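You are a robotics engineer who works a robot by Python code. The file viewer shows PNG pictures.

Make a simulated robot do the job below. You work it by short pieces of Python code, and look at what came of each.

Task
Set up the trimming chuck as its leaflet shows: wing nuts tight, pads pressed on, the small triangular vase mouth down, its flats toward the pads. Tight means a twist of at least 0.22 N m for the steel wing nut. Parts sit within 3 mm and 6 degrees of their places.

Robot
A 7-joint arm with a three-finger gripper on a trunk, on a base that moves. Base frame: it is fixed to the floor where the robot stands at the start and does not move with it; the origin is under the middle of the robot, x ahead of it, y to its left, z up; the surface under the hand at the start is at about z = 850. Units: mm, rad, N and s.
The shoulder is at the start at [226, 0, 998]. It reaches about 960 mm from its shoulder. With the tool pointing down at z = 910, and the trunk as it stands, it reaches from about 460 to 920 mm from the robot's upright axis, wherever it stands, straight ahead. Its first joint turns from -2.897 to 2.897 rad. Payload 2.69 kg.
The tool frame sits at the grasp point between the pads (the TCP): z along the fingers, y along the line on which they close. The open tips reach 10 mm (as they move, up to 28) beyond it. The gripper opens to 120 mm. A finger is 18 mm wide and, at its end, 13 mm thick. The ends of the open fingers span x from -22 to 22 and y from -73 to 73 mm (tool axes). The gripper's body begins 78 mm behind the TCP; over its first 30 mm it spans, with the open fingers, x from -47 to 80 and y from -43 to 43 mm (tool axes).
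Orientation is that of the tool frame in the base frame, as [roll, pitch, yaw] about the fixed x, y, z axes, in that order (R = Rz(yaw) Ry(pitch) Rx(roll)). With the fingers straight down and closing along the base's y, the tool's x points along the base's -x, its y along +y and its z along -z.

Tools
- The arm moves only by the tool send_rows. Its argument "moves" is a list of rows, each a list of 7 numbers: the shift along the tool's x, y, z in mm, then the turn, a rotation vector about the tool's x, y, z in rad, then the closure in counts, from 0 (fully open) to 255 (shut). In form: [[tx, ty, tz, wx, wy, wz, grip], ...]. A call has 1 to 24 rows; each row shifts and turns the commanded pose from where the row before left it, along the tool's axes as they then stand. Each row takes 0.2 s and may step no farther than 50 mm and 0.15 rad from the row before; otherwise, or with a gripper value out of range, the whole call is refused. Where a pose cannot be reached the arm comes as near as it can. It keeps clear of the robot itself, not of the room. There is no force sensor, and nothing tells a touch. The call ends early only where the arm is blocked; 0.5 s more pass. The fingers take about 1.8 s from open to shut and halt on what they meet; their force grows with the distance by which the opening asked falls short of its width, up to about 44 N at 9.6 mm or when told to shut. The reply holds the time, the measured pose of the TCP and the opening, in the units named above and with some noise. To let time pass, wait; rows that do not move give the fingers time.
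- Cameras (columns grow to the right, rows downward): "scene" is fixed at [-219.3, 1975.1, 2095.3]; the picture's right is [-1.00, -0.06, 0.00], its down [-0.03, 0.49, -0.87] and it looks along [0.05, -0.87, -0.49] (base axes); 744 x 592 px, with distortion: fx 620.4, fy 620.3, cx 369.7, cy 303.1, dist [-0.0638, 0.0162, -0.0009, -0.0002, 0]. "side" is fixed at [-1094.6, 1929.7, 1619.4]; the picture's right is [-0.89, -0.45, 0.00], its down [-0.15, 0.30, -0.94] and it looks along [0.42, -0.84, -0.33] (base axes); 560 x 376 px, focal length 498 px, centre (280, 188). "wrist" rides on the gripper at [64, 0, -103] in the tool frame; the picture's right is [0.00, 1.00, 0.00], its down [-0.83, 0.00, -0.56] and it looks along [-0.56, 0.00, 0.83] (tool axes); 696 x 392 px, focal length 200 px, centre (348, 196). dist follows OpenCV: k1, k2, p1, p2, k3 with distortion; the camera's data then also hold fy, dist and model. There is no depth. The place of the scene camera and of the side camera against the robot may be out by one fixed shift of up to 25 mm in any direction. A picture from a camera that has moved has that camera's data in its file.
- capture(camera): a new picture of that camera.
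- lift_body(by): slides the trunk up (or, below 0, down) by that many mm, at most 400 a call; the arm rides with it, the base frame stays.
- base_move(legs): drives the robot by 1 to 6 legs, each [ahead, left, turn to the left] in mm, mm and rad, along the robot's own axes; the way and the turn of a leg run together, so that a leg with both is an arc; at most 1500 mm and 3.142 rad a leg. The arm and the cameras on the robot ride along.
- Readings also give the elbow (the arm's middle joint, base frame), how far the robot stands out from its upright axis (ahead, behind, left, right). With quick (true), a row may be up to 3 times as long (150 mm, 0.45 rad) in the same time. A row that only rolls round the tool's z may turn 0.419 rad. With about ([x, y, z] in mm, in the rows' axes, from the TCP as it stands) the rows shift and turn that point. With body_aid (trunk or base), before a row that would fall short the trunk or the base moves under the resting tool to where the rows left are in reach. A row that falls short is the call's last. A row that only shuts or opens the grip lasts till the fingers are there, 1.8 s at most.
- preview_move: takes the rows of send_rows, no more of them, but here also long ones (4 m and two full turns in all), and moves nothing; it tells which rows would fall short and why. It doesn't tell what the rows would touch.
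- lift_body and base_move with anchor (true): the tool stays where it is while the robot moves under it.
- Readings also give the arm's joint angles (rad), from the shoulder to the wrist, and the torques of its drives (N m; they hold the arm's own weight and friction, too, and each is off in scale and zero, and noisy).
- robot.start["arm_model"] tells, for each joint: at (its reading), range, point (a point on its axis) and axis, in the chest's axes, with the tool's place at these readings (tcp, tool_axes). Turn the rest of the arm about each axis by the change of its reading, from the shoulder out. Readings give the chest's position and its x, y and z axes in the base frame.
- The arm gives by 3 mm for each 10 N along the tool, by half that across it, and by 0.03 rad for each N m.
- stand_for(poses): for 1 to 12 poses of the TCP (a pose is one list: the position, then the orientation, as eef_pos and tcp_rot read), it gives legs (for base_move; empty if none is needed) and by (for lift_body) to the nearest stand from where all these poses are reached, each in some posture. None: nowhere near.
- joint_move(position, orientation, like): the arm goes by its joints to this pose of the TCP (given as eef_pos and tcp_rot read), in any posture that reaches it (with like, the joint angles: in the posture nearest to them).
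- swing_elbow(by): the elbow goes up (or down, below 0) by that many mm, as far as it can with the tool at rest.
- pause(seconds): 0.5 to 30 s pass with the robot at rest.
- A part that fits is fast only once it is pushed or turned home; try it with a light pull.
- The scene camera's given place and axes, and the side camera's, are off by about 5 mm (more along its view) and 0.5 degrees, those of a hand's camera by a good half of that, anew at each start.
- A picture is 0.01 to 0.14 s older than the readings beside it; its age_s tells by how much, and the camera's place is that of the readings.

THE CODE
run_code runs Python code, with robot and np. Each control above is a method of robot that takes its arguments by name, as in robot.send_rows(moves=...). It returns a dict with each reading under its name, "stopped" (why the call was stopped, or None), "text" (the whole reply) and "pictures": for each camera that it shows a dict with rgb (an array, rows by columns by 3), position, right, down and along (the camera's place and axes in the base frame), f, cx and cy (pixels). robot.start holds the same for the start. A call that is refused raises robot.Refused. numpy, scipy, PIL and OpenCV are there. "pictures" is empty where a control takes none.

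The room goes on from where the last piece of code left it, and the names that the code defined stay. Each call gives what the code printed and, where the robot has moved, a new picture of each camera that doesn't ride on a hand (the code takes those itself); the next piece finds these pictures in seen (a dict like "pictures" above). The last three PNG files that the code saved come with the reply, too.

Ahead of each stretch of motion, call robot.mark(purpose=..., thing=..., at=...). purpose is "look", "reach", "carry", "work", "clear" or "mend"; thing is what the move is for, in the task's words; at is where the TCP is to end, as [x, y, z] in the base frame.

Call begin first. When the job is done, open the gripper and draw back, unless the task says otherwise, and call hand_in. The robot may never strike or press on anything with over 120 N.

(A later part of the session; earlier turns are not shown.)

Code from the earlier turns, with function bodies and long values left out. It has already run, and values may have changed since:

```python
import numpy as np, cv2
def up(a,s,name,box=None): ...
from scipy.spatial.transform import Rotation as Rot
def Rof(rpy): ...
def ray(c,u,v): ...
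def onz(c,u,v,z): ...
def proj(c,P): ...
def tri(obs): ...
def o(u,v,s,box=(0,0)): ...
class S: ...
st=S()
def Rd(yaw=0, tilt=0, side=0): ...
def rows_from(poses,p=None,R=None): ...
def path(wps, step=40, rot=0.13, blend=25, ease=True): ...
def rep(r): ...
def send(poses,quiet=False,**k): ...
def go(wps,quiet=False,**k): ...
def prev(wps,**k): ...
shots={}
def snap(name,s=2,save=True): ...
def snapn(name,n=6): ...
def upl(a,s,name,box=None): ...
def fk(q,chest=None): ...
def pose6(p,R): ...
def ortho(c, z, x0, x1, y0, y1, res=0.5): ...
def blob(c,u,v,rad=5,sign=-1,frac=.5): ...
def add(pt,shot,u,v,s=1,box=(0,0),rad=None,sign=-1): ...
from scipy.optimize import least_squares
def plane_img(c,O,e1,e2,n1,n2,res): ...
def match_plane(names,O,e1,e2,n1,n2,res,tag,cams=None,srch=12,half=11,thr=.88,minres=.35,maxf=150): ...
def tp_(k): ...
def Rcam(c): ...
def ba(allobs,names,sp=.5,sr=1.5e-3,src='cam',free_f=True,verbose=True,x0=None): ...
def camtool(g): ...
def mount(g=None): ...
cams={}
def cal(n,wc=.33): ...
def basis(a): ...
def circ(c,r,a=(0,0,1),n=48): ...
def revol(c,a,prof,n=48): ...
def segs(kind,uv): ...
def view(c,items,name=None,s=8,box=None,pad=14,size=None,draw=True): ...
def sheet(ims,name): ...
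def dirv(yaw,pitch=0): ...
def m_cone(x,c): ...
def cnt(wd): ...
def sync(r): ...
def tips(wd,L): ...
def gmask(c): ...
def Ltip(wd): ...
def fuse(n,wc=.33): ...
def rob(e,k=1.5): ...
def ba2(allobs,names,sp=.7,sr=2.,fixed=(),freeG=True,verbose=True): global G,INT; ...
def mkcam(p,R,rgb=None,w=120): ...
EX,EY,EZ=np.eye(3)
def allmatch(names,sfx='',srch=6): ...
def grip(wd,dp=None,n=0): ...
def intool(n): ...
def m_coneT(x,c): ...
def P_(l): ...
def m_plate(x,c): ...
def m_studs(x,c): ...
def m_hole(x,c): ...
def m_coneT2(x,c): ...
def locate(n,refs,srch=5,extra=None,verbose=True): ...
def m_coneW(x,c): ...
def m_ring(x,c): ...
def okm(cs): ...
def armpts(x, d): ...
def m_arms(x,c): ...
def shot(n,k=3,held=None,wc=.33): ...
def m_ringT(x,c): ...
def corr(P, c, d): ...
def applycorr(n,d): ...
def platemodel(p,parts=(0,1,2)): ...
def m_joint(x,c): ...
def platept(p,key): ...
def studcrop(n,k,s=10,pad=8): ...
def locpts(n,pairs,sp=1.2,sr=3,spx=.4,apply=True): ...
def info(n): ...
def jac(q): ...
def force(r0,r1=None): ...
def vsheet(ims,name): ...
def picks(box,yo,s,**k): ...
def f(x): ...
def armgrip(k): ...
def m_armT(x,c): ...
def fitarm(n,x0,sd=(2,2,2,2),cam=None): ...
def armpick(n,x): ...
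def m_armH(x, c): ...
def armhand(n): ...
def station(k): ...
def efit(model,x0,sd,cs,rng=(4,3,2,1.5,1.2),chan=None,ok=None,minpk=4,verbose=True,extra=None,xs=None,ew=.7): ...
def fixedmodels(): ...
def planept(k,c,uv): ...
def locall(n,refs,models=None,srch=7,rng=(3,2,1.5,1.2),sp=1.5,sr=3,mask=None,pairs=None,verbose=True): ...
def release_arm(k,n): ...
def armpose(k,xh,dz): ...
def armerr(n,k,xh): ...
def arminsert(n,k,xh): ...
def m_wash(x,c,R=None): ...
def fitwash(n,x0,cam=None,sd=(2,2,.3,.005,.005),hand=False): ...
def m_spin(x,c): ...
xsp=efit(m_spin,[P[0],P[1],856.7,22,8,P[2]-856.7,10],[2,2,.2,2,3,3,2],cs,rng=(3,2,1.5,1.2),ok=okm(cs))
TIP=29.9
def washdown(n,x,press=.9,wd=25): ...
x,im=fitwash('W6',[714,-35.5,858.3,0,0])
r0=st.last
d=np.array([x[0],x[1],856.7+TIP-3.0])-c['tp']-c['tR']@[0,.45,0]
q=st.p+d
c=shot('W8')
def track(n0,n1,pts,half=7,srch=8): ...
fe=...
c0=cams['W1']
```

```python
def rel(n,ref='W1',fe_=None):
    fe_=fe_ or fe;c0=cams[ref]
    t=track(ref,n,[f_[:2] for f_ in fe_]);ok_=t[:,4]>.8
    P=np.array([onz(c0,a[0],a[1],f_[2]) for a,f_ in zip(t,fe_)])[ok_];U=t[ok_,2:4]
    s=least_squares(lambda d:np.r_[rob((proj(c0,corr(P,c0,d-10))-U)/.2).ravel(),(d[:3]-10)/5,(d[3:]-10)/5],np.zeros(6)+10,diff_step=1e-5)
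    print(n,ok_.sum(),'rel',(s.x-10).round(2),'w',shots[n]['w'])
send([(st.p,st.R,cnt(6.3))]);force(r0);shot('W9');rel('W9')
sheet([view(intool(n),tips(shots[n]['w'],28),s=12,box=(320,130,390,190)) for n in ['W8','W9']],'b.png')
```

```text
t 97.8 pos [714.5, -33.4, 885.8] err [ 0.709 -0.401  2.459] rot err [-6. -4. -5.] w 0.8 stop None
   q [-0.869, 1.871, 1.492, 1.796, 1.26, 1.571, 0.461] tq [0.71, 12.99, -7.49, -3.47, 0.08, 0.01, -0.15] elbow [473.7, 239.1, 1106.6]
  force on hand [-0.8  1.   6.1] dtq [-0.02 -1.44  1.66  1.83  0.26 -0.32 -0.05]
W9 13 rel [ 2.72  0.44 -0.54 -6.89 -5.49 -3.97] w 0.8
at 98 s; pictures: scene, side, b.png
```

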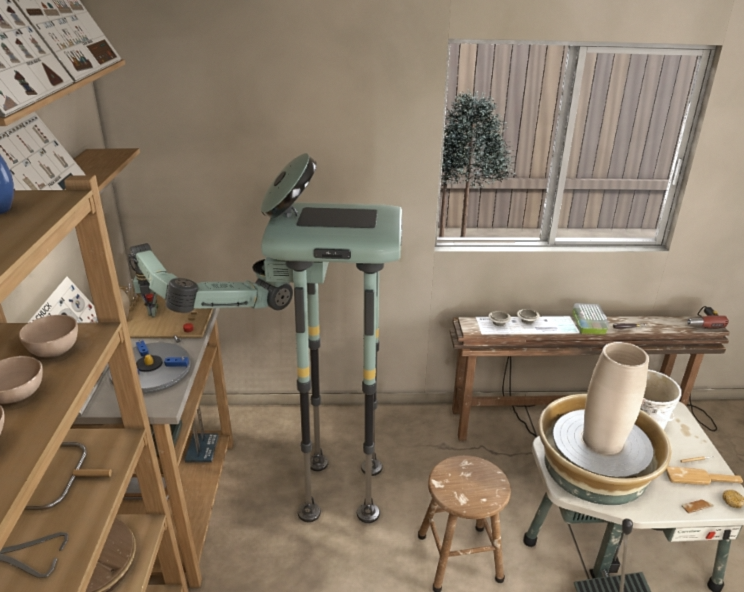

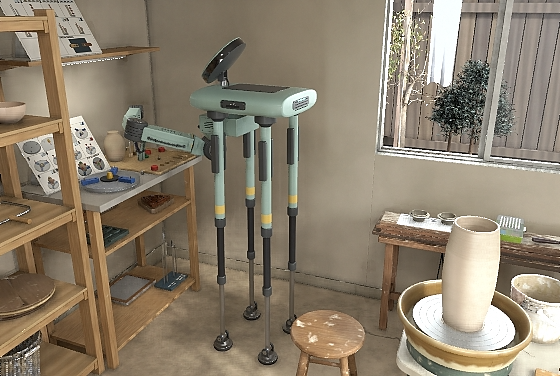

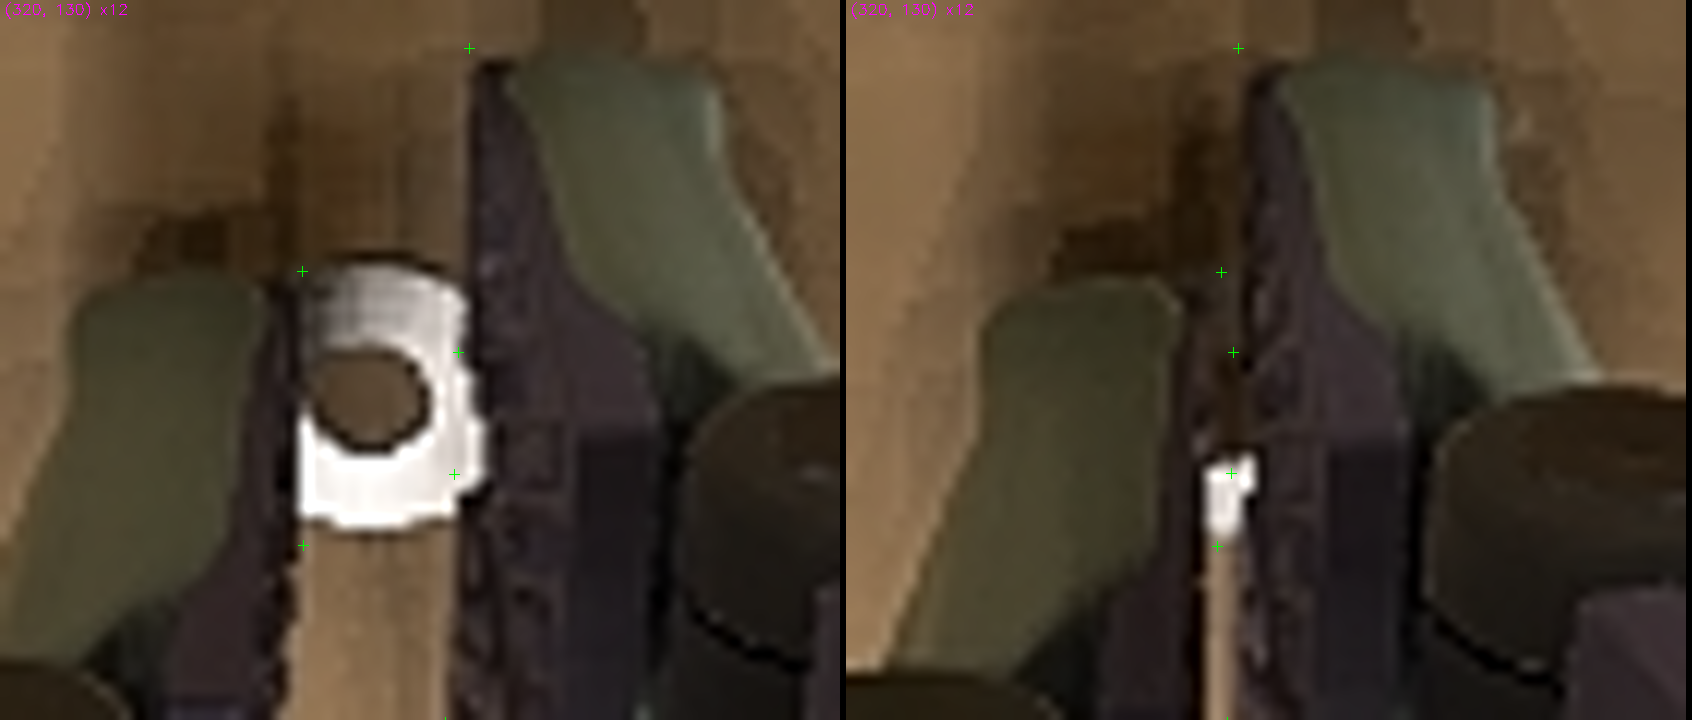

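```python
shot('W9b')
send([(st.p+[0,0,4],st.R,st.g),(st.p+[0,0,11],st.R,st.g)])
shot('W10')
sheet([view(intool(n),tips(shots[n]['w'],28),s=12,box=(320,130,390,190)) for n in ['W9b','W10']],'b.png')
```

```text
t 98.8 pos [714.0, -33.4, 894.8] err [ 0.209 -0.401  0.459] rot err [-2. -3. -4.] w 5.7 stop None
   q [-0.867, 1.883, 1.48, 1.787, 1.248, 1.587, 0.464] tq [0.27, 14.6, -9.73, -4.83, -0.17, 0.34, -0.08] elbow [474.2, 235.6, 1113.4]
at 99 s; pictures: scene, side, b.png
```

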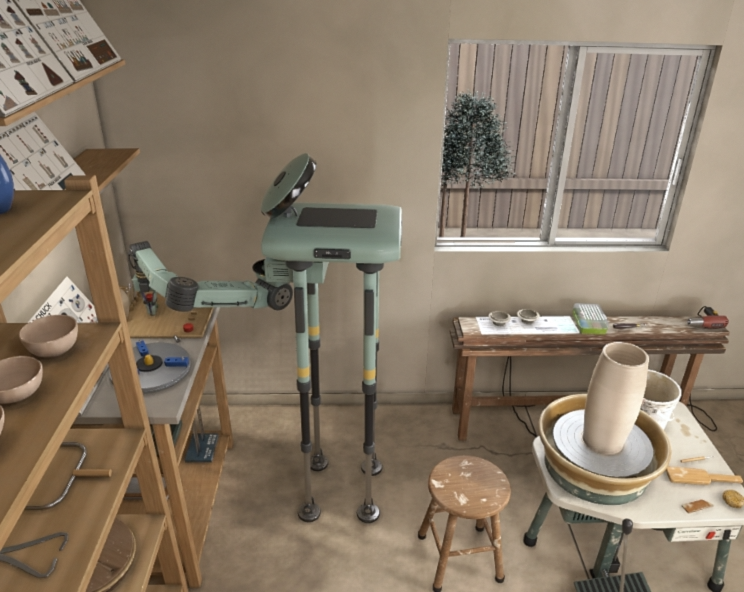

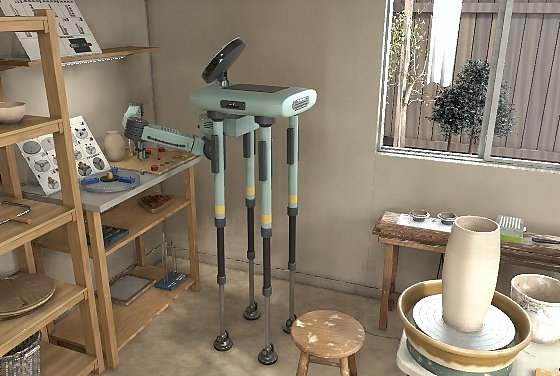

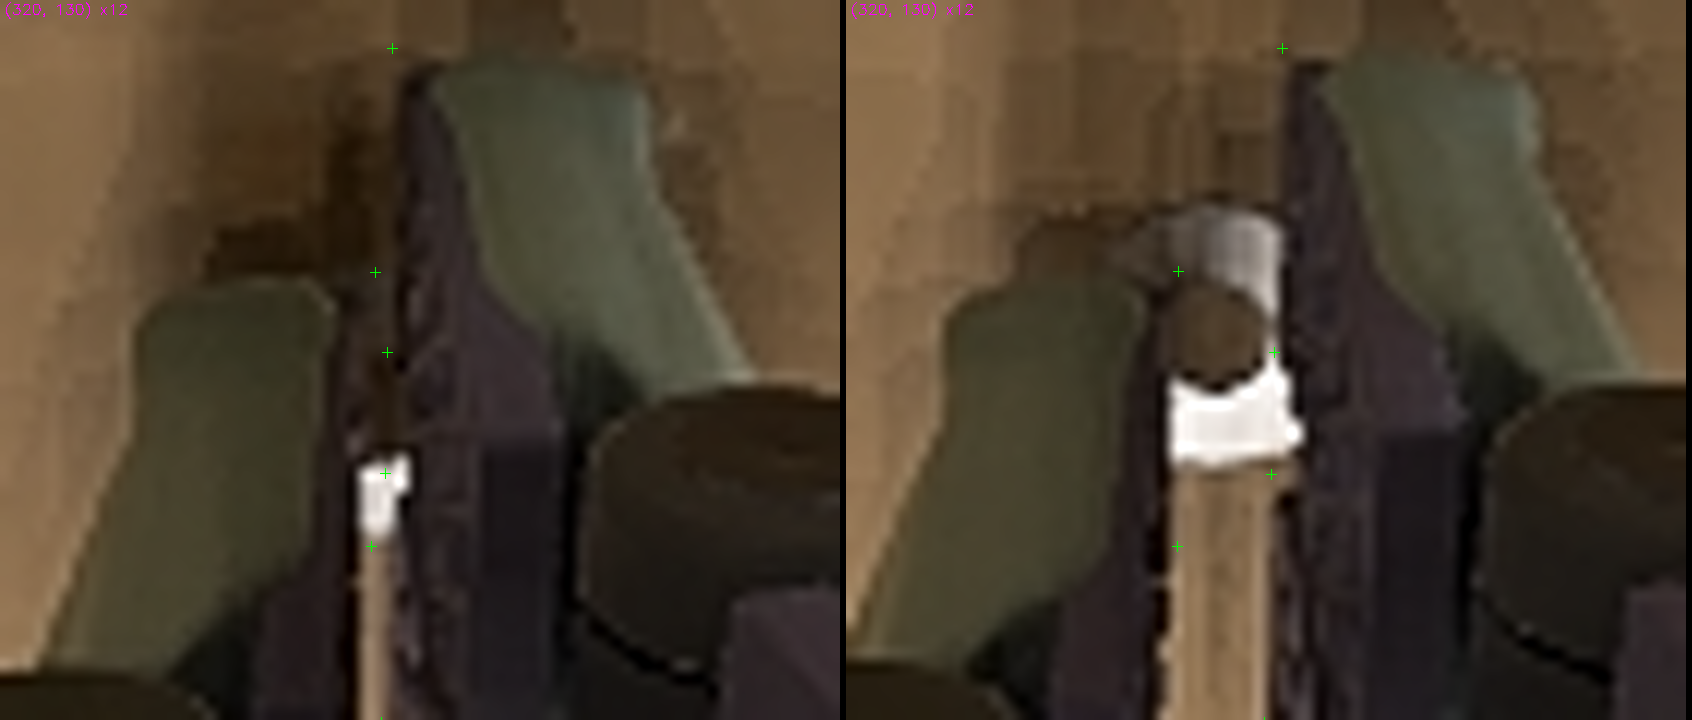

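```python
def relcam(n,ref='W1',fe_=None,srch=10):
    fe_=fe_ or fe;c0=cams[ref]
    t=track(ref,n,[f_[:2] for f_ in fe_],srch=srch);ok_=t[:,4]>.8
    P=np.array([onz(c0,a[0],a[1],f_[2]) for a,f_ in zip(t,fe_)])[ok_];U=t[ok_,2:4]
    s=least_squares(lambda d:np.r_[rob((proj(c0,corr(P,c0,d-10))-U)/.2).ravel(),(d[:3]-10)/8,(d[3:]-10)/8],np.zeros(6)+10,diff_step=1e-5);d=s.x-10
    cams[n].update(mkcam(c0['tp']+d[:3],Rot.from_rotvec(d[3:]*1e-3).as_matrix()@c0['tR'],shots[n]['rgb'],shots[n]['w']));return cams[n]
for n in ['W1','W2','W4','W5','W6','W7','W8','W9','W10']:
    c=relcam(n) if n!='W1' else cams[n]
    u0=proj(c,[713.5,-35.3,858.3])
    try:
        f=lambda x,c:[('loop',circ([x[0],x[1],858.3],3.5,n=24))]
        im=c['rgb'].astype(float);
        x=efit(f,[713.5,-35.3],[3,3],[c],rng=(3,2,1.5,1.2),minpk=25,verbose=False)
    except Exception as e: x=np.array([np.nan]*2)
    tl=Rot.from_matrix(Rd(100).T@c['tR']).as_rotvec()*1e3
    print(n,'w',shots[n]['w'],'tcp',c['tp'].round(2),'tilt(tool)',tl.round(1),'washer',x.round(2),'in tool',(c['tR'].T@(np.r_[x,858.3]-c['tp'])).round(2))
# pad-tip row against opening
ref=shots['W6']['rgb'].astype(np.float32)
ct=intool('W6')
for n in ['W10','W9','W8','W2','W3','W5','W6','W7','W4','W1','B1','B12','W0','B14','B0','C1']:
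    wd=shots[n]['w'];im=shots[n]['rgb'].astype(np.float32);out=[]
    for P in [(22,wd/2+1.2,27),(22,wd/2+6.5,27),(9,-wd/2-1.2,27),(9,-wd/2-6.5,27)]:
        u,v=proj(ct,P);vs=np.arange(v-4,v+4,.05).astype(np.float32)
        pr=np.mean([cv2.remap(im,np.full((len(vs),1),u+du,np.float32),vs[:,None],cv2.INTER_CUBIC)[:,0] for du in(-.5,0,.5)],0)
        g=np.linalg.norm(pr[20:]-pr[:-20],axis=1);out.append(vs[10+g.argmax()]-v)
    print(n,wd,np.round(out,2))
```

```text
W1 w 26.1 tcp [713.06 -35.22 885.91] tilt(tool) [-3.1 -4.1  0.6] washer [712.19 -35.35] in tool [ 0.09  0.79 27.62]
W2 w 12.8 tcp [714.56 -37.32 886.45] tilt(tool) [-0.2 -3.8 -0.6] washer [714.06 -35.85] in tool [-1.43  0.24 28.16]
W4 w 24.4 tcp [714.64 -35.78 885.91] tilt(tool) [-2.3 -4.3 -0.6] washer [713.89 -35.82] in tool [ 0.03  0.68 27.61]
W5 w 15.4 tcp [714.54 -36.52 886.08] tilt(tool) [-1.9 -0.6  5.2] washer [713.93 -35.75] in tool [-0.85  0.41 27.78]
W6 w 15.4 tcp [714.72 -37.51 892.92] tilt(tool) [-1.3  1.7  5.7] washer [713.9  -35.71] in tool [-1.97  0.46 34.61]
W7 w 22.3 tcp [715.4  -34.2  885.88] tilt(tool) [-1.7 -1.4  5. ] washer [713.86 -35.67] in tool [ 1.23  1.72 27.58]
W8 w 9.3 tcp [714.76 -34.75 886.27] tilt(tool) [2.  1.9 4.8] washer [715.35 -35.53] in tool [ 0.81 -0.39 27.97]
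W9 w 0.8 tcp [715.77 -34.76 885.36] tilt(tool) [1.3 4.5 4.5] washer [714.34 -34.8 ] in tool [-0.32  1.46 27.05]
W10 w 5.7 tcp [715.7  -34.23 893.97] tilt(tool) [0.1 0.1 4.6] washer [716.46 -35.65] in tool [ 1.52 -0.51 35.67]
W10 5.7 [ 0.45  1.25  0.8  -0.25]
W9 0.8 [ 1.45  1.4   3.05 -0.2 ]
W8 9.3 [ 0.4   1.35  0.5  -1.05]
W2 12.8 [ 0.4   0.7  -0.25 -1.1 ]
W3 12.8 [ 0.4  -0.5  -0.45 -0.4 ]
W5 15.4 [ 0.35 -0.75 -0.2  -1.1 ]
W6 15.4 [ 0.35 -0.55 -0.3   0.85]
W7 22.3 [ 0.2  -0.55 -0.15 -1.1 ]
W4 24.4 [ 0.15 -1.35 -0.2  -1.1 ]
W1 26.1 [-0.05 -0.85 -0.2  -1.1 ]
B1 28.3 [-0.75 -0.9   2.9  -1.1 ]
B12 28.0 [ 2.8  -0.8   1.85 -1.1 ]
W0 30.1 [ 0.05 -0.65 -0.25 -1.05]
B14 41.7 [ 1.5  -0.8  -0.35 -1.45]
B0 43.8 [ 0.1  -0.75 -0.15 -1.05]
C1 46.0 [ 0.25 -0.85 -0.1   0.1 ]
at 99 s; pictures: none, as the robot has not moved
```

```python
def Ltip(wd): return 28-(61.5-np.sqrt(61.5**2-(wd/2-16.5)**2))
def washxy(c,x0,z=858.3):
    m=gmask({**c,'held':None,'w':c['w']+2})
    f=lambda x,c:[('loop',circ([x[0],x[1],z],3.5,n=24)),('hull',revol([x[0],x[1],z],EZ,[(0,8.8),(-1.6,8.8)],36))]
    x=efit(f,x0,[3,3],[c],rng=(3,2,1.5,1.2),minpk=15,verbose=False,ok=lambda ci,mi,q:m[int(q[1]),int(q[0])]>0)
    print('   washer',x.round(2),'in tool',(c['tR'].T@(np.r_[x,z]-c['tp'])).round(2),'tcp',c['tp'].round(2),'tip over floor',round(c['tp'][2]-885.91-Ltip(c['w'])+Ltip(26),2),'tilt',(Rot.from_matrix(Rd(100).T@c['tR']).as_rotvec()*1e3).round(1));return x
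r0=st.last;c=cams['W10']
q=st.p+np.array([715.6,-35.6,885.35-2.2])-c['tp']-c['tR']@[0,.45,0]
send([(st.p,st.R,cnt(22)),(q+[0,0,5],st.R,cnt(22)),(q+[0,0,1.5],st.R,cnt(22)),(q,st.R,cnt(22))]);force(r0)
shot('W11');x=washxy(relcam('W11'),[715.5,-35.5])
send([(st.p,st.R,221)]);force(r0)
shot('W12');x=washxy(relcam('W12'),x)
sheet([view(intool(n),tips(shots[n]['w'],27),s=12,box=(320,130,390,190)) for n in ['W11','W12']],'b.png')
```

```text
t 100.2 pos [715.4, -33.3, 886.7] err [1.265 0.991 3.176] rot err [-1. -4. -2.] w 21.4 stop None
   q [-0.862, 1.873, 1.494, 1.792, 1.262, 1.574, 0.459] tq [1.29, 13.27, -7.97, -3.48, -0.57, 0.26, -0.14] elbow [475.7, 237.2, 1108.7]
  force on hand [1.3 1.4 5.1] dtq [ 1.02 -1.33  1.76  1.35 -0.4  -0.08 -0.06]
   washer [716.48 -35.57] in tool [ 0.13  0.24 27.5 ] tcp [716.64 -35.44 885.8 ] tip over floor 0.06 tilt [ 2.1 -1.2  4.4]
t 101.2 pos [714.0, -34.3, 885.5] err [-0.135 -0.009  1.976] rot err [-1. -4. -2.] w 15.5 stop None
   q [-0.864, 1.873, 1.494, 1.792, 1.262, 1.574, 0.457] tq [0.81, 11.97, -6.94, -3.54, -0.22, 0.19, -0.11] elbow [477.0, 237.5, 1109.6]
  force on hand [-0.   0.9  8.3] dtq [ 0.54 -2.63  2.79  1.29 -0.05 -0.15 -0.03]
   washer [715.59 -35.85] in tool [ 0.01  0.39 27.63] tcp [715.8  -35.77 885.93] tip over floor 0.55 tilt [6.  1.1 4.4]
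at 101 s; pictures: scene, side, b.png
```

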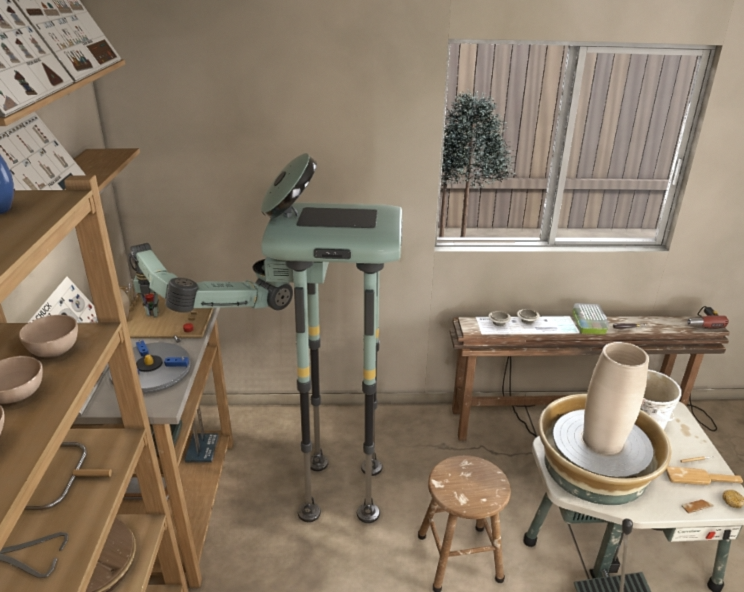

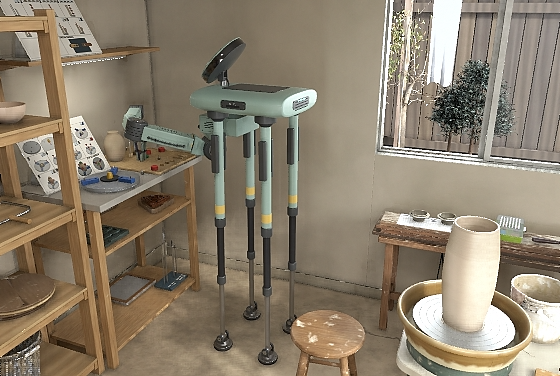

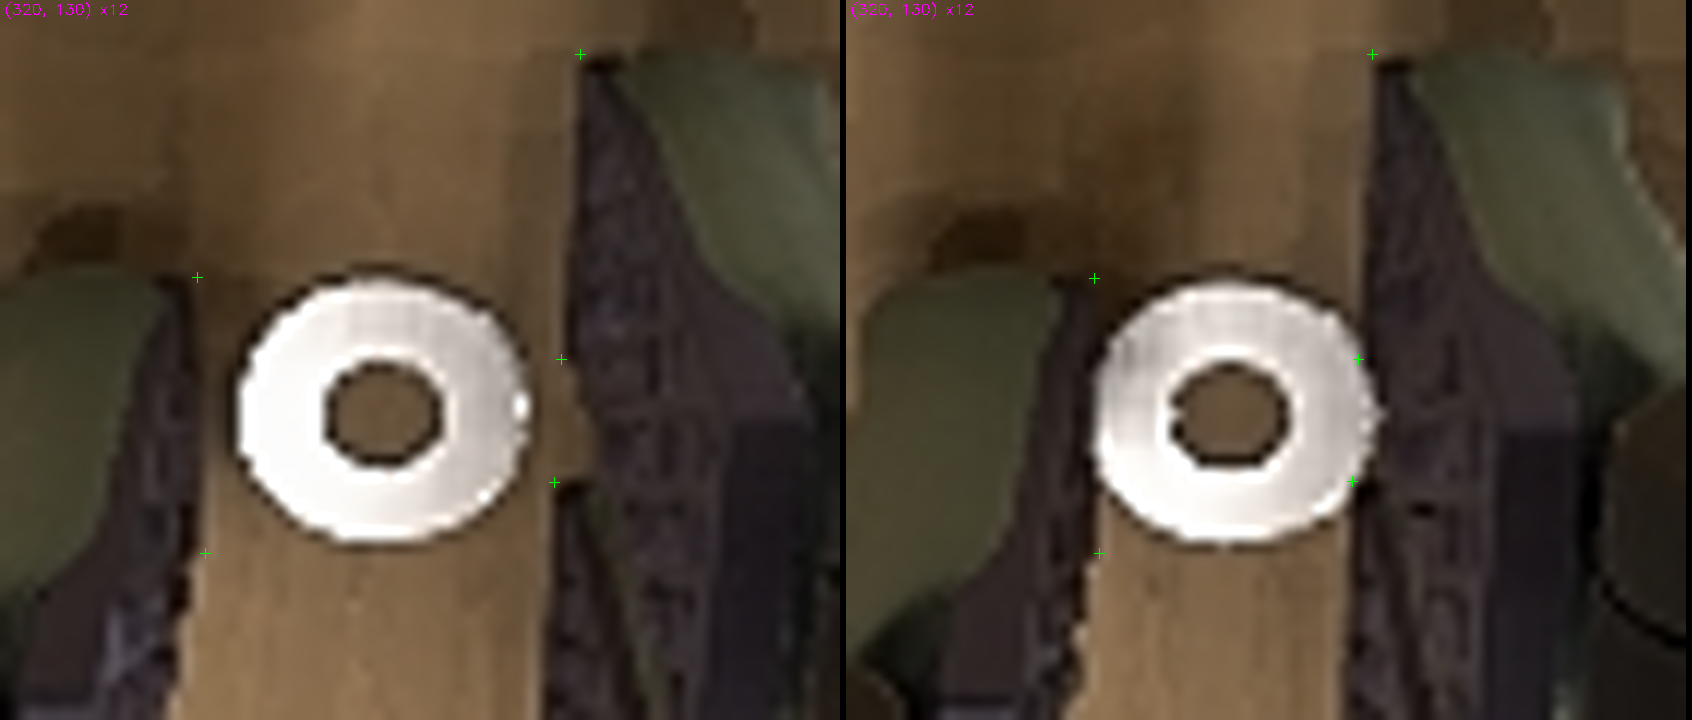

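```python
send([(st.p+[0,0,2],st.R,st.g),(st.p+[0,0,5],st.R,st.g),(st.p+[0,0,9],st.R,st.g)])
shot('W13');x=washxy(relcam('W13'),x)
sheet([view(intool(n),tips(shots[n]['w'],27),s=12,box=(320,130,390,190)) for n in ['W12','W13']],'b.png')
```

```text
t 102.3 pos [713.2, -33.6, 892.8] err [-0.935  0.691  0.276] rot err [ 1.  2. -3.] w 15.5 stop None
   q [-0.866, 1.881, 1.484, 1.789, 1.248, 1.587, 0.461] tq [0.69, 14.18, -9.02, -5.21, -0.02, 0.35, -0.1] elbow [474.6, 236.2, 1109.1]
   washer [714.92 -35.81] in tool [ 1.09 -0.81 33.87] tcp [714.04 -34.88 892.17] tip over floor 6.79 tilt [-3.  -0.8  4.2]
at 102 s; pictures: scene, side, b.png
```

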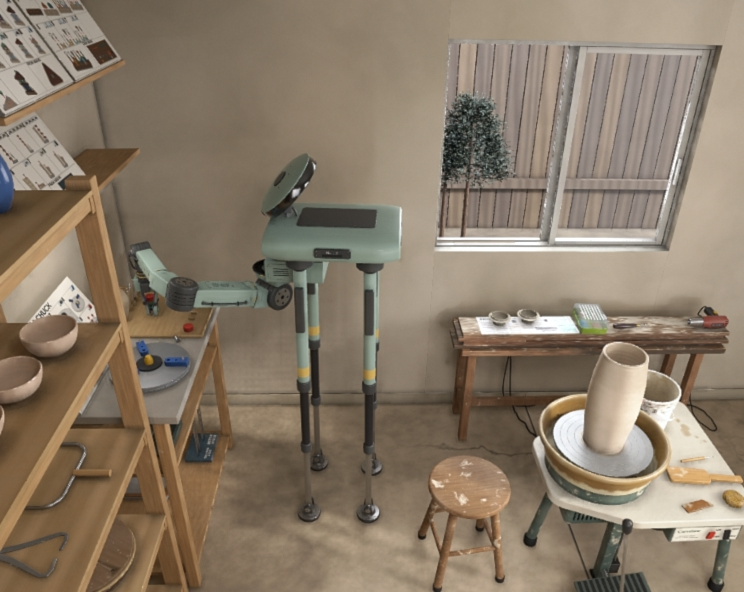

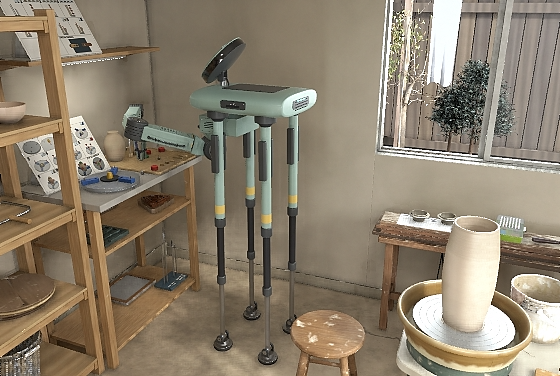

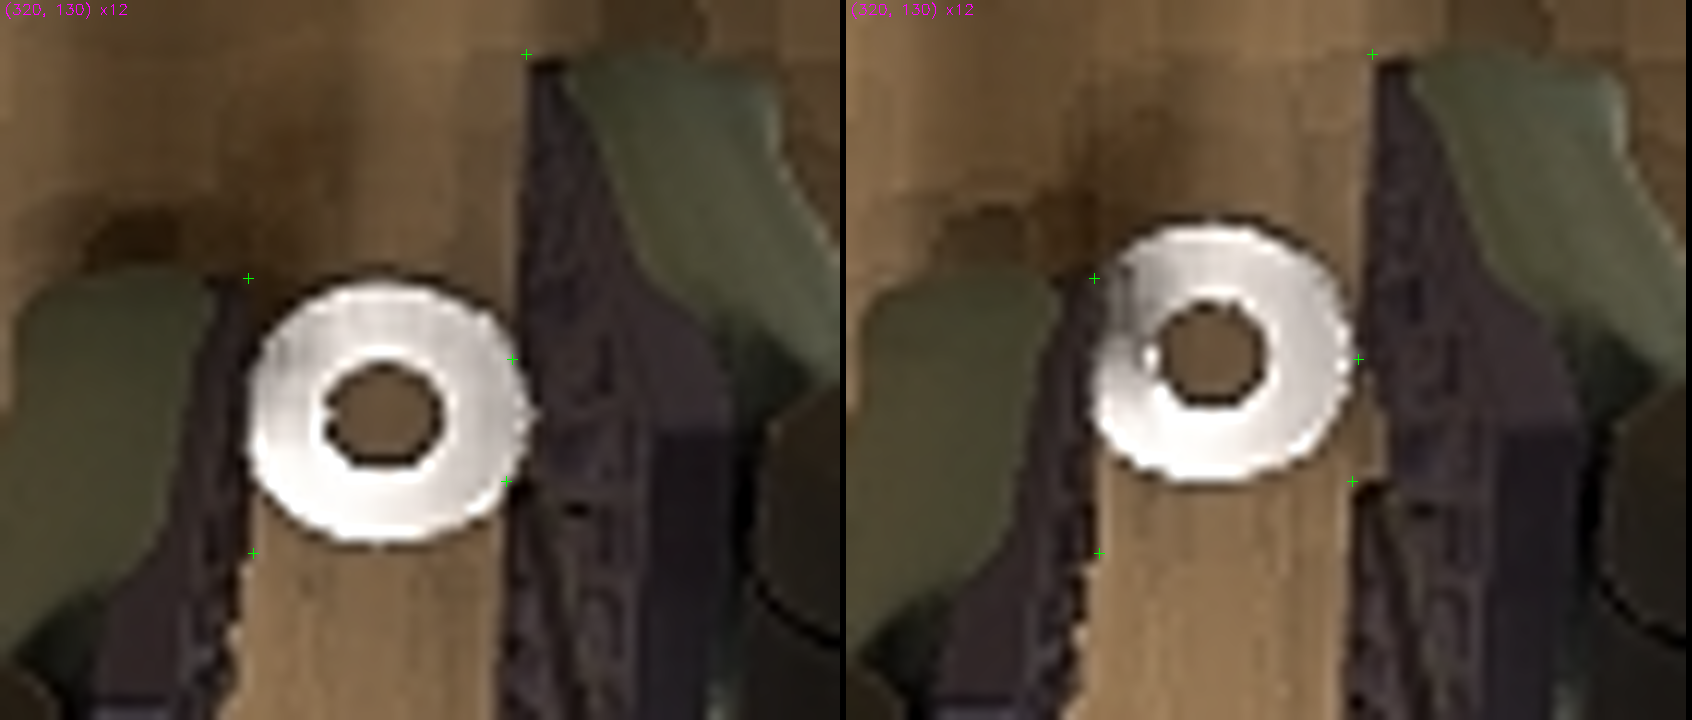

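```python
r0=st.last;c=cams['W13']
q=st.p+np.array([714.9,-35.8,885.4-2.0])-c['tp']-c['tR']@[0,.45,0]
send([(st.p,st.R,cnt(21)),(q+[0,0,4],st.R,cnt(21)),(q+[0,0,1],st.R,cnt(21)),(q,st.R,cnt(21))]);force(r0)
shot('W14');x=washxy(relcam('W14'),[714.9,-35.8])
send([(st.p,st.R,219)]);force(r0)
shot('W15');x=washxy(relcam('W15'),x)
sheet([view(intool(n),tips(shots[n]['w'],27),s=12,box=(320,130,390,190)) for n in ['W14','W15']],'b.png')
```

```text
t 103.5 pos [713.8, -34.8, 886.3] err [-1.638  0.334  2.551] rot err [ 1. -0. -3.] w 20.4 stop None
   q [-0.86, 1.873, 1.494, 1.791, 1.258, 1.578, 0.457] tq [0.05, 12.49, -7.33, -4.18, -0.04, -0.05, -0.2] elbow [476.1, 237.4, 1105.9]
  force on hand [-0.6  1.1  5.7] dtq [-0.64 -1.69  1.69  1.03 -0.02 -0.4  -0.1 ]
   washer [714.79 -35.87] in tool [-0.53  0.71 27.41] tcp [715.68 -36.32 885.71] tip over floor 0.02 tilt [-3.1 -2.5  3.7]
t 104.1 pos [713.5, -35.0, 886.1] err [-1.938  0.134  2.351] rot err [ 1. -0. -3.] w 16.7 stop None
   q [-0.862, 1.873, 1.494, 1.792, 1.258, 1.576, 0.456] tq [0.4, 13.04, -7.79, -4.41, -0.01, 0.11, -0.07] elbow [476.1, 237.4, 1105.9]
  force on hand [-0.4  0.7  4.1] dtq [-0.29 -1.14  1.23  0.8   0.01 -0.24  0.03]
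   washer [714.71 -35.86] in tool [-0.71  0.46 27.27] tcp [715.33 -36.62 885.56] tip over floor 0.09 tilt [-0.4 -5.2  3.7]
at 104 s; pictures: scene, side, b.png
```

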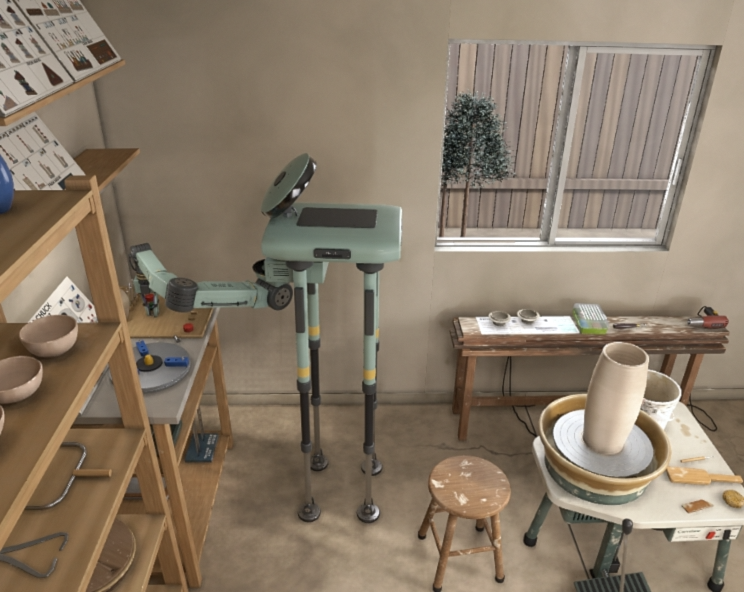

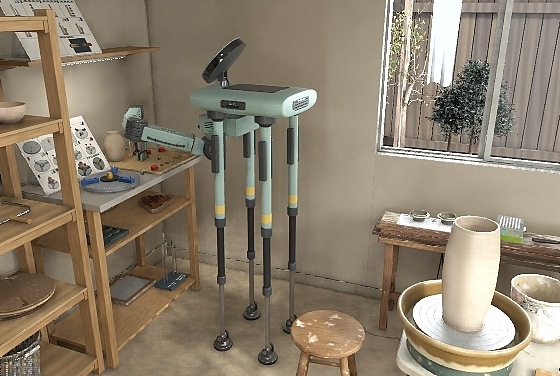

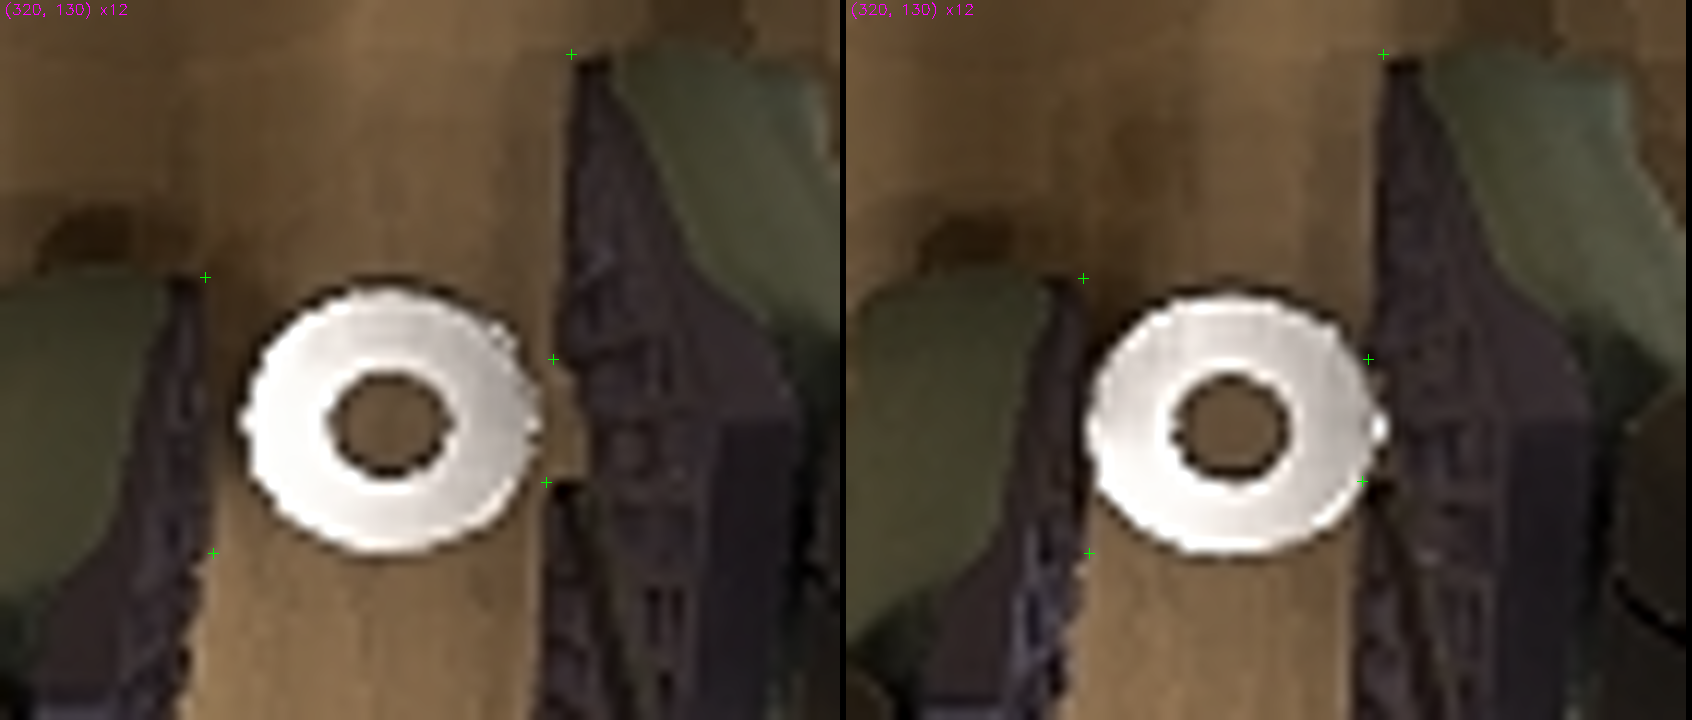

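```python
send([(st.p,st.R,220)]);force(r0)
shot('W16');x=washxy(relcam('W16'),x)
sheet([view(intool(n),tips(shots[n]['w'],27),s=12,box=(320,130,390,190)) for n in ['W15','W16']],'b.png')
```

```text
t 104.4 pos [713.5, -35.0, 886.1] err [-1.938  0.134  2.351] rot err [ 1. -0. -3.] w 16.7 stop None
   q [-0.86, 1.873, 1.494, 1.792, 1.258, 1.576, 0.456] tq [0.8, 13.65, -8.02, -4.79, 0.02, 0.12, -0.13] elbow [476.1, 237.4, 1105.9]
  force on hand [-0.6  0.6  3. ] dtq [ 0.11 -0.53  1.    0.42  0.04 -0.23 -0.03]
   washer [714.75 -35.86] in tool [-0.67  0.47 27.19] tcp [715.38 -36.52 885.49] tip over floor 0.02 tilt [-1.4 -3.   3.5]
at 104 s; pictures: scene, side, b.png
```

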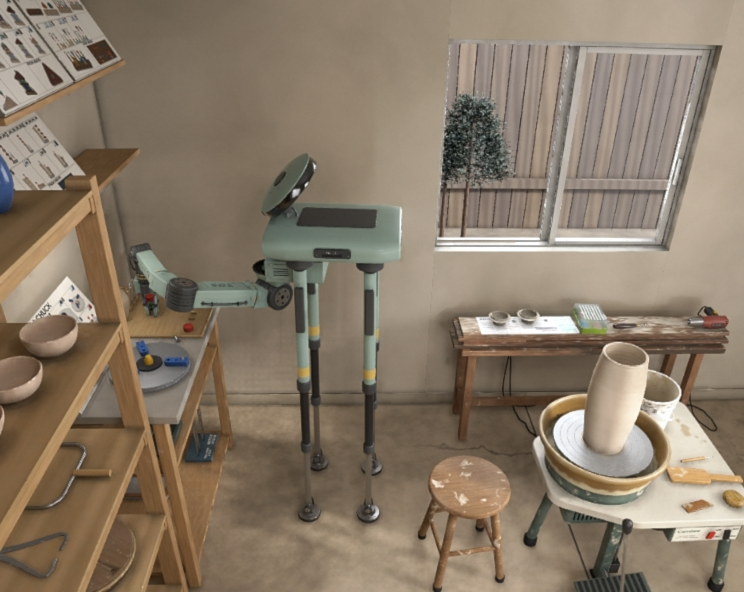

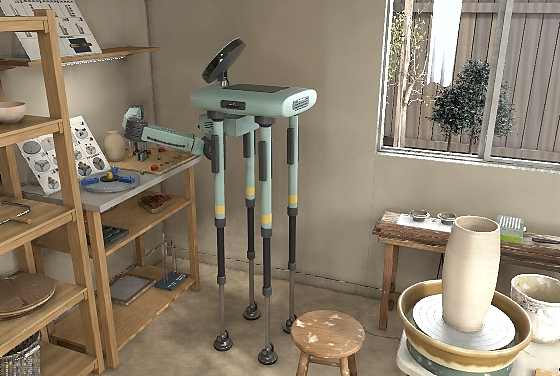

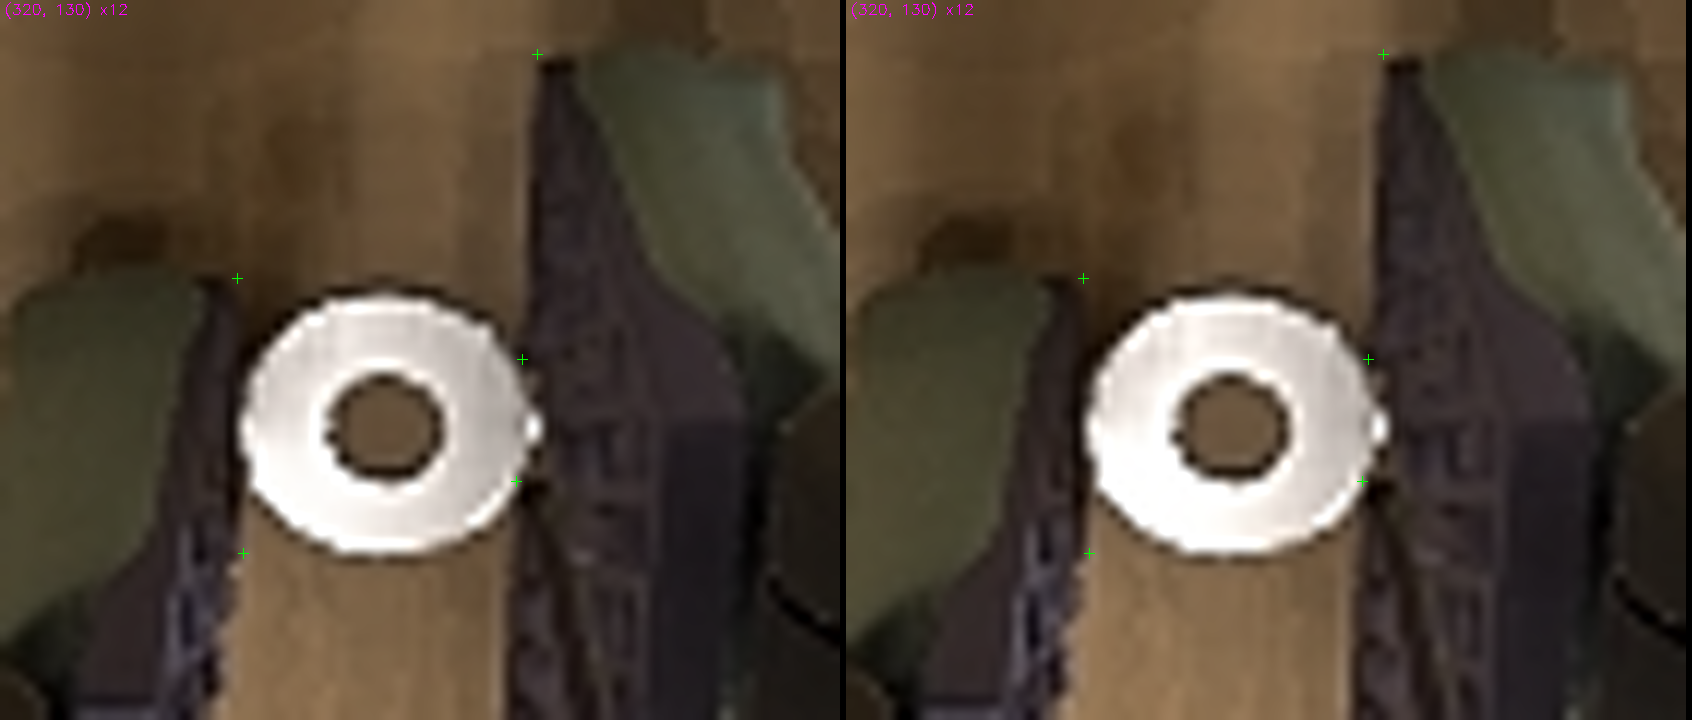

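```python
r=robot.pause(seconds=.8);rep(r);force(r0)
shot('W17');x=washxy(relcam('W17'),x)
def gapvis(n):
    ct=intool(n);im=shots[n]['rgb'].astype(np.float32);wd=shots[n]['w'];out=[]
    for P in [(14,wd/2,27),(-15,wd/2,27)]:
        u,v=proj(ct,P);us=np.arange(u-4,u+4,.05).astype(np.float32)
        pr=np.mean([cv2.remap(im,us[:,None],np.full((len(us),1),v+dv,np.float32),cv2.INTER_CUBIC)[:,0] for dv in np.arange(-2,2.1,.5)],0)
        g=np.linalg.norm(pr[20:]-pr[:-20],axis=1);du=us[10+g.argmax()]-u;out.append(wd+2*du*(np.array(P)-ct['position'])@ct['along']/ct['f'])
    return np.round(out,2)
for n in ['W4','W5','W6','W11','W12','W13','W14','W15','W16','W17']: print(n,shots[n]['w'],gapvis(n))
```

```text
t 105.2 pos [713.5, -35.0, 886.1] err [-1.938  0.134  2.351] rot err [ 1. -0. -3.] w 16.7 stop None
   q [-0.86, 1.873, 1.494, 1.792, 1.258, 1.576, 0.456] tq [0.36, 13.48, -8.0, -4.23, 0.05, 0.05, -0.13] elbow [476.1, 237.4, 1105.9]
  force on hand [-0.5  0.8  3.7] dtq [-0.33 -0.7   1.02  0.98  0.07 -0.3  -0.03]
   washer [714.77 -35.88] in tool [-0.63  0.47 27.15] tcp [715.4  -36.5  885.45] tip over floor -0.02 tilt [-1.8 -2.9  3.4]
W4 24.4 [24.54 23.94]
W5 15.4 [15.13 14.94]
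W6 15.4 [15.13 15.02]
W11 21.4 [21.74 20.94]
W12 15.5 [15.16 15.73]
W13 15.5 [15.23 15.73]
W14 20.4 [20.47 20.7 ]
W15 16.7 [16.43 16.32]
W16 16.7 [16.43 16.32]
W17 16.7 [16.43 16.32]
at 105 s; pictures: scene, side
```

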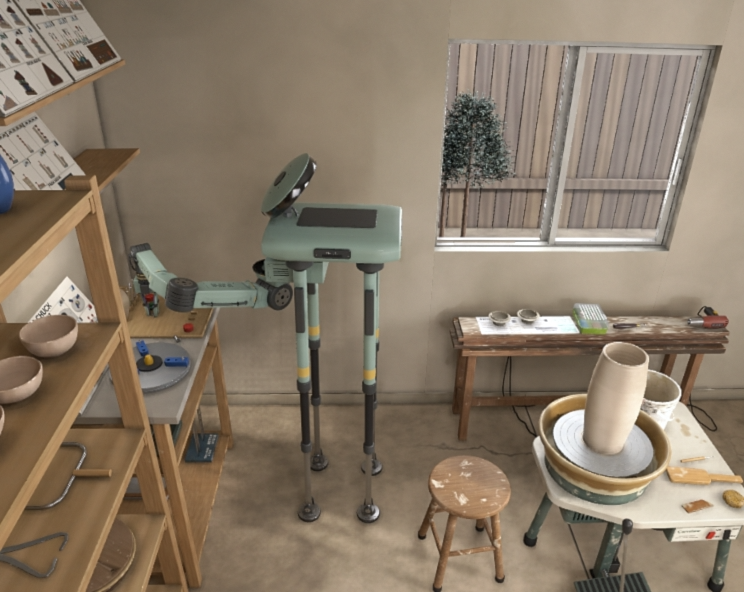

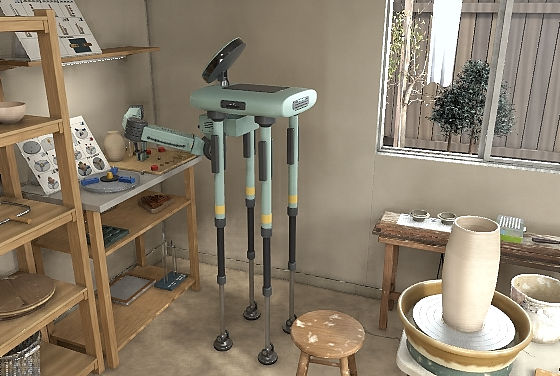

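```python
send([(st.p+[0,0,2],st.R,st.g),(st.p+[0,0,5],st.R,st.g),(st.p+[0,0,8],st.R,st.g)])
shot('W18');x=washxy(relcam('W18'),x)
sheet([view(intool(n),tips(shots[n]['w'],27),s=12,box=(320,130,390,190)) for n in ['W17','W18']],'b.png')
```

```text
t 106.1 pos [715.7, -34.2, 890.3] err [ 0.262  0.934 -1.449] rot err [ 1. -0. -3.] w 16.4 stop None
   q [-0.86, 1.878, 1.487, 1.785, 1.253, 1.583, 0.459] tq [0.47, 14.5, -9.8, -4.89, -0.1, 0.28, -0.13] elbow [475.6, 235.3, 1107.9]
   washer [715.34 -35.84] in tool [-0.78  0.89 31.42] tcp [716.41 -36.44 889.72] tip over floor 4.27 tilt [-2.   0.3  3.7]
at 106 s; pictures: scene, side, b.png
```

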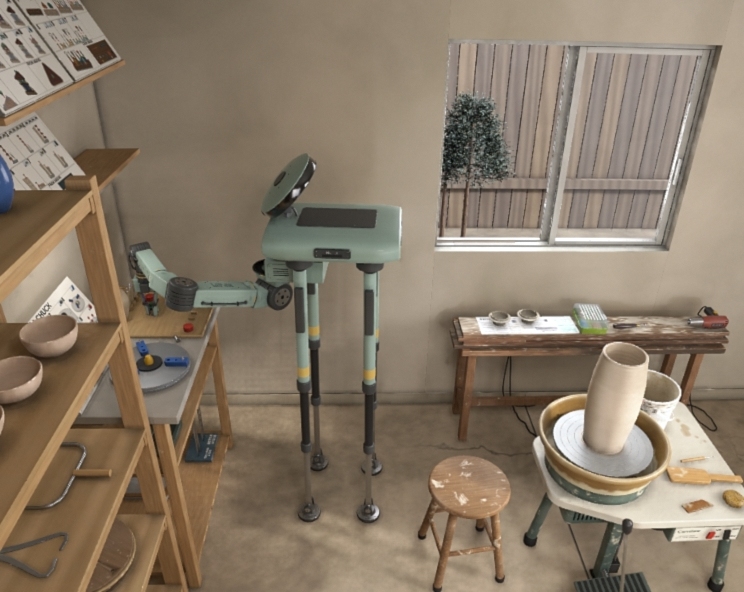

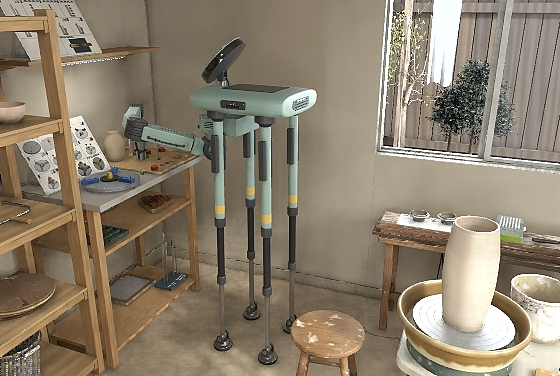

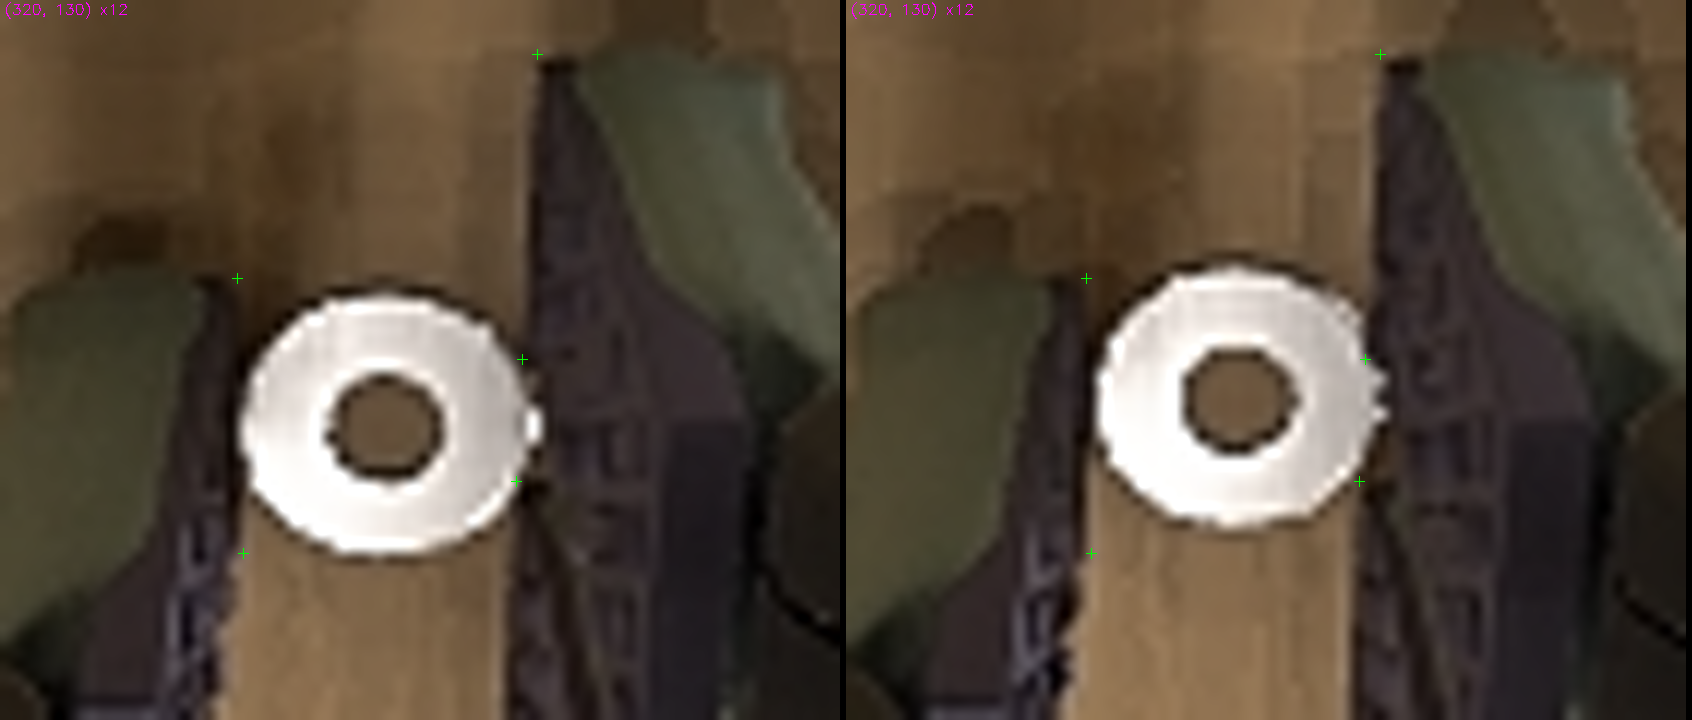

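```python
r0=st.last;c=cams['W18']
q=st.p+np.array([715.34,-35.84,885.4-1.8])-c['tp']-c['tR']@[0,.45,0]-[0,0,1.0]
send([(st.p,st.R,cnt(21)),(q+[0,0,2.5],st.R,cnt(21)),(q,st.R,cnt(21))]);force(r0)
shot('W19');x=washxy(relcam('W19'),[715.3,-35.8])
```

```text
t 107.1 pos [715.4, -34.3, 886.5] err [0.589 0.159 1.868] rot err [ 1. -0. -3.] w 20.5 stop None
   q [-0.862, 1.873, 1.494, 1.792, 1.258, 1.576, 0.456] tq [0.15, 13.26, -8.4, -3.97, 0.01, 0.18, -0.16] elbow [474.5, 236.9, 1107.1]
  force on hand [-0.3  0.2  4.4] dtq [-0.32 -1.24  1.4   0.92  0.11 -0.1  -0.03]
   washer [715.31 -35.83] in tool [-0.83 -0.03 27.55] tcp [715.47 -36.69 885.85] tip over floor 0.16 tilt [-1.4 -1.3  4. ]
at 107 s; pictures: scene, side
```

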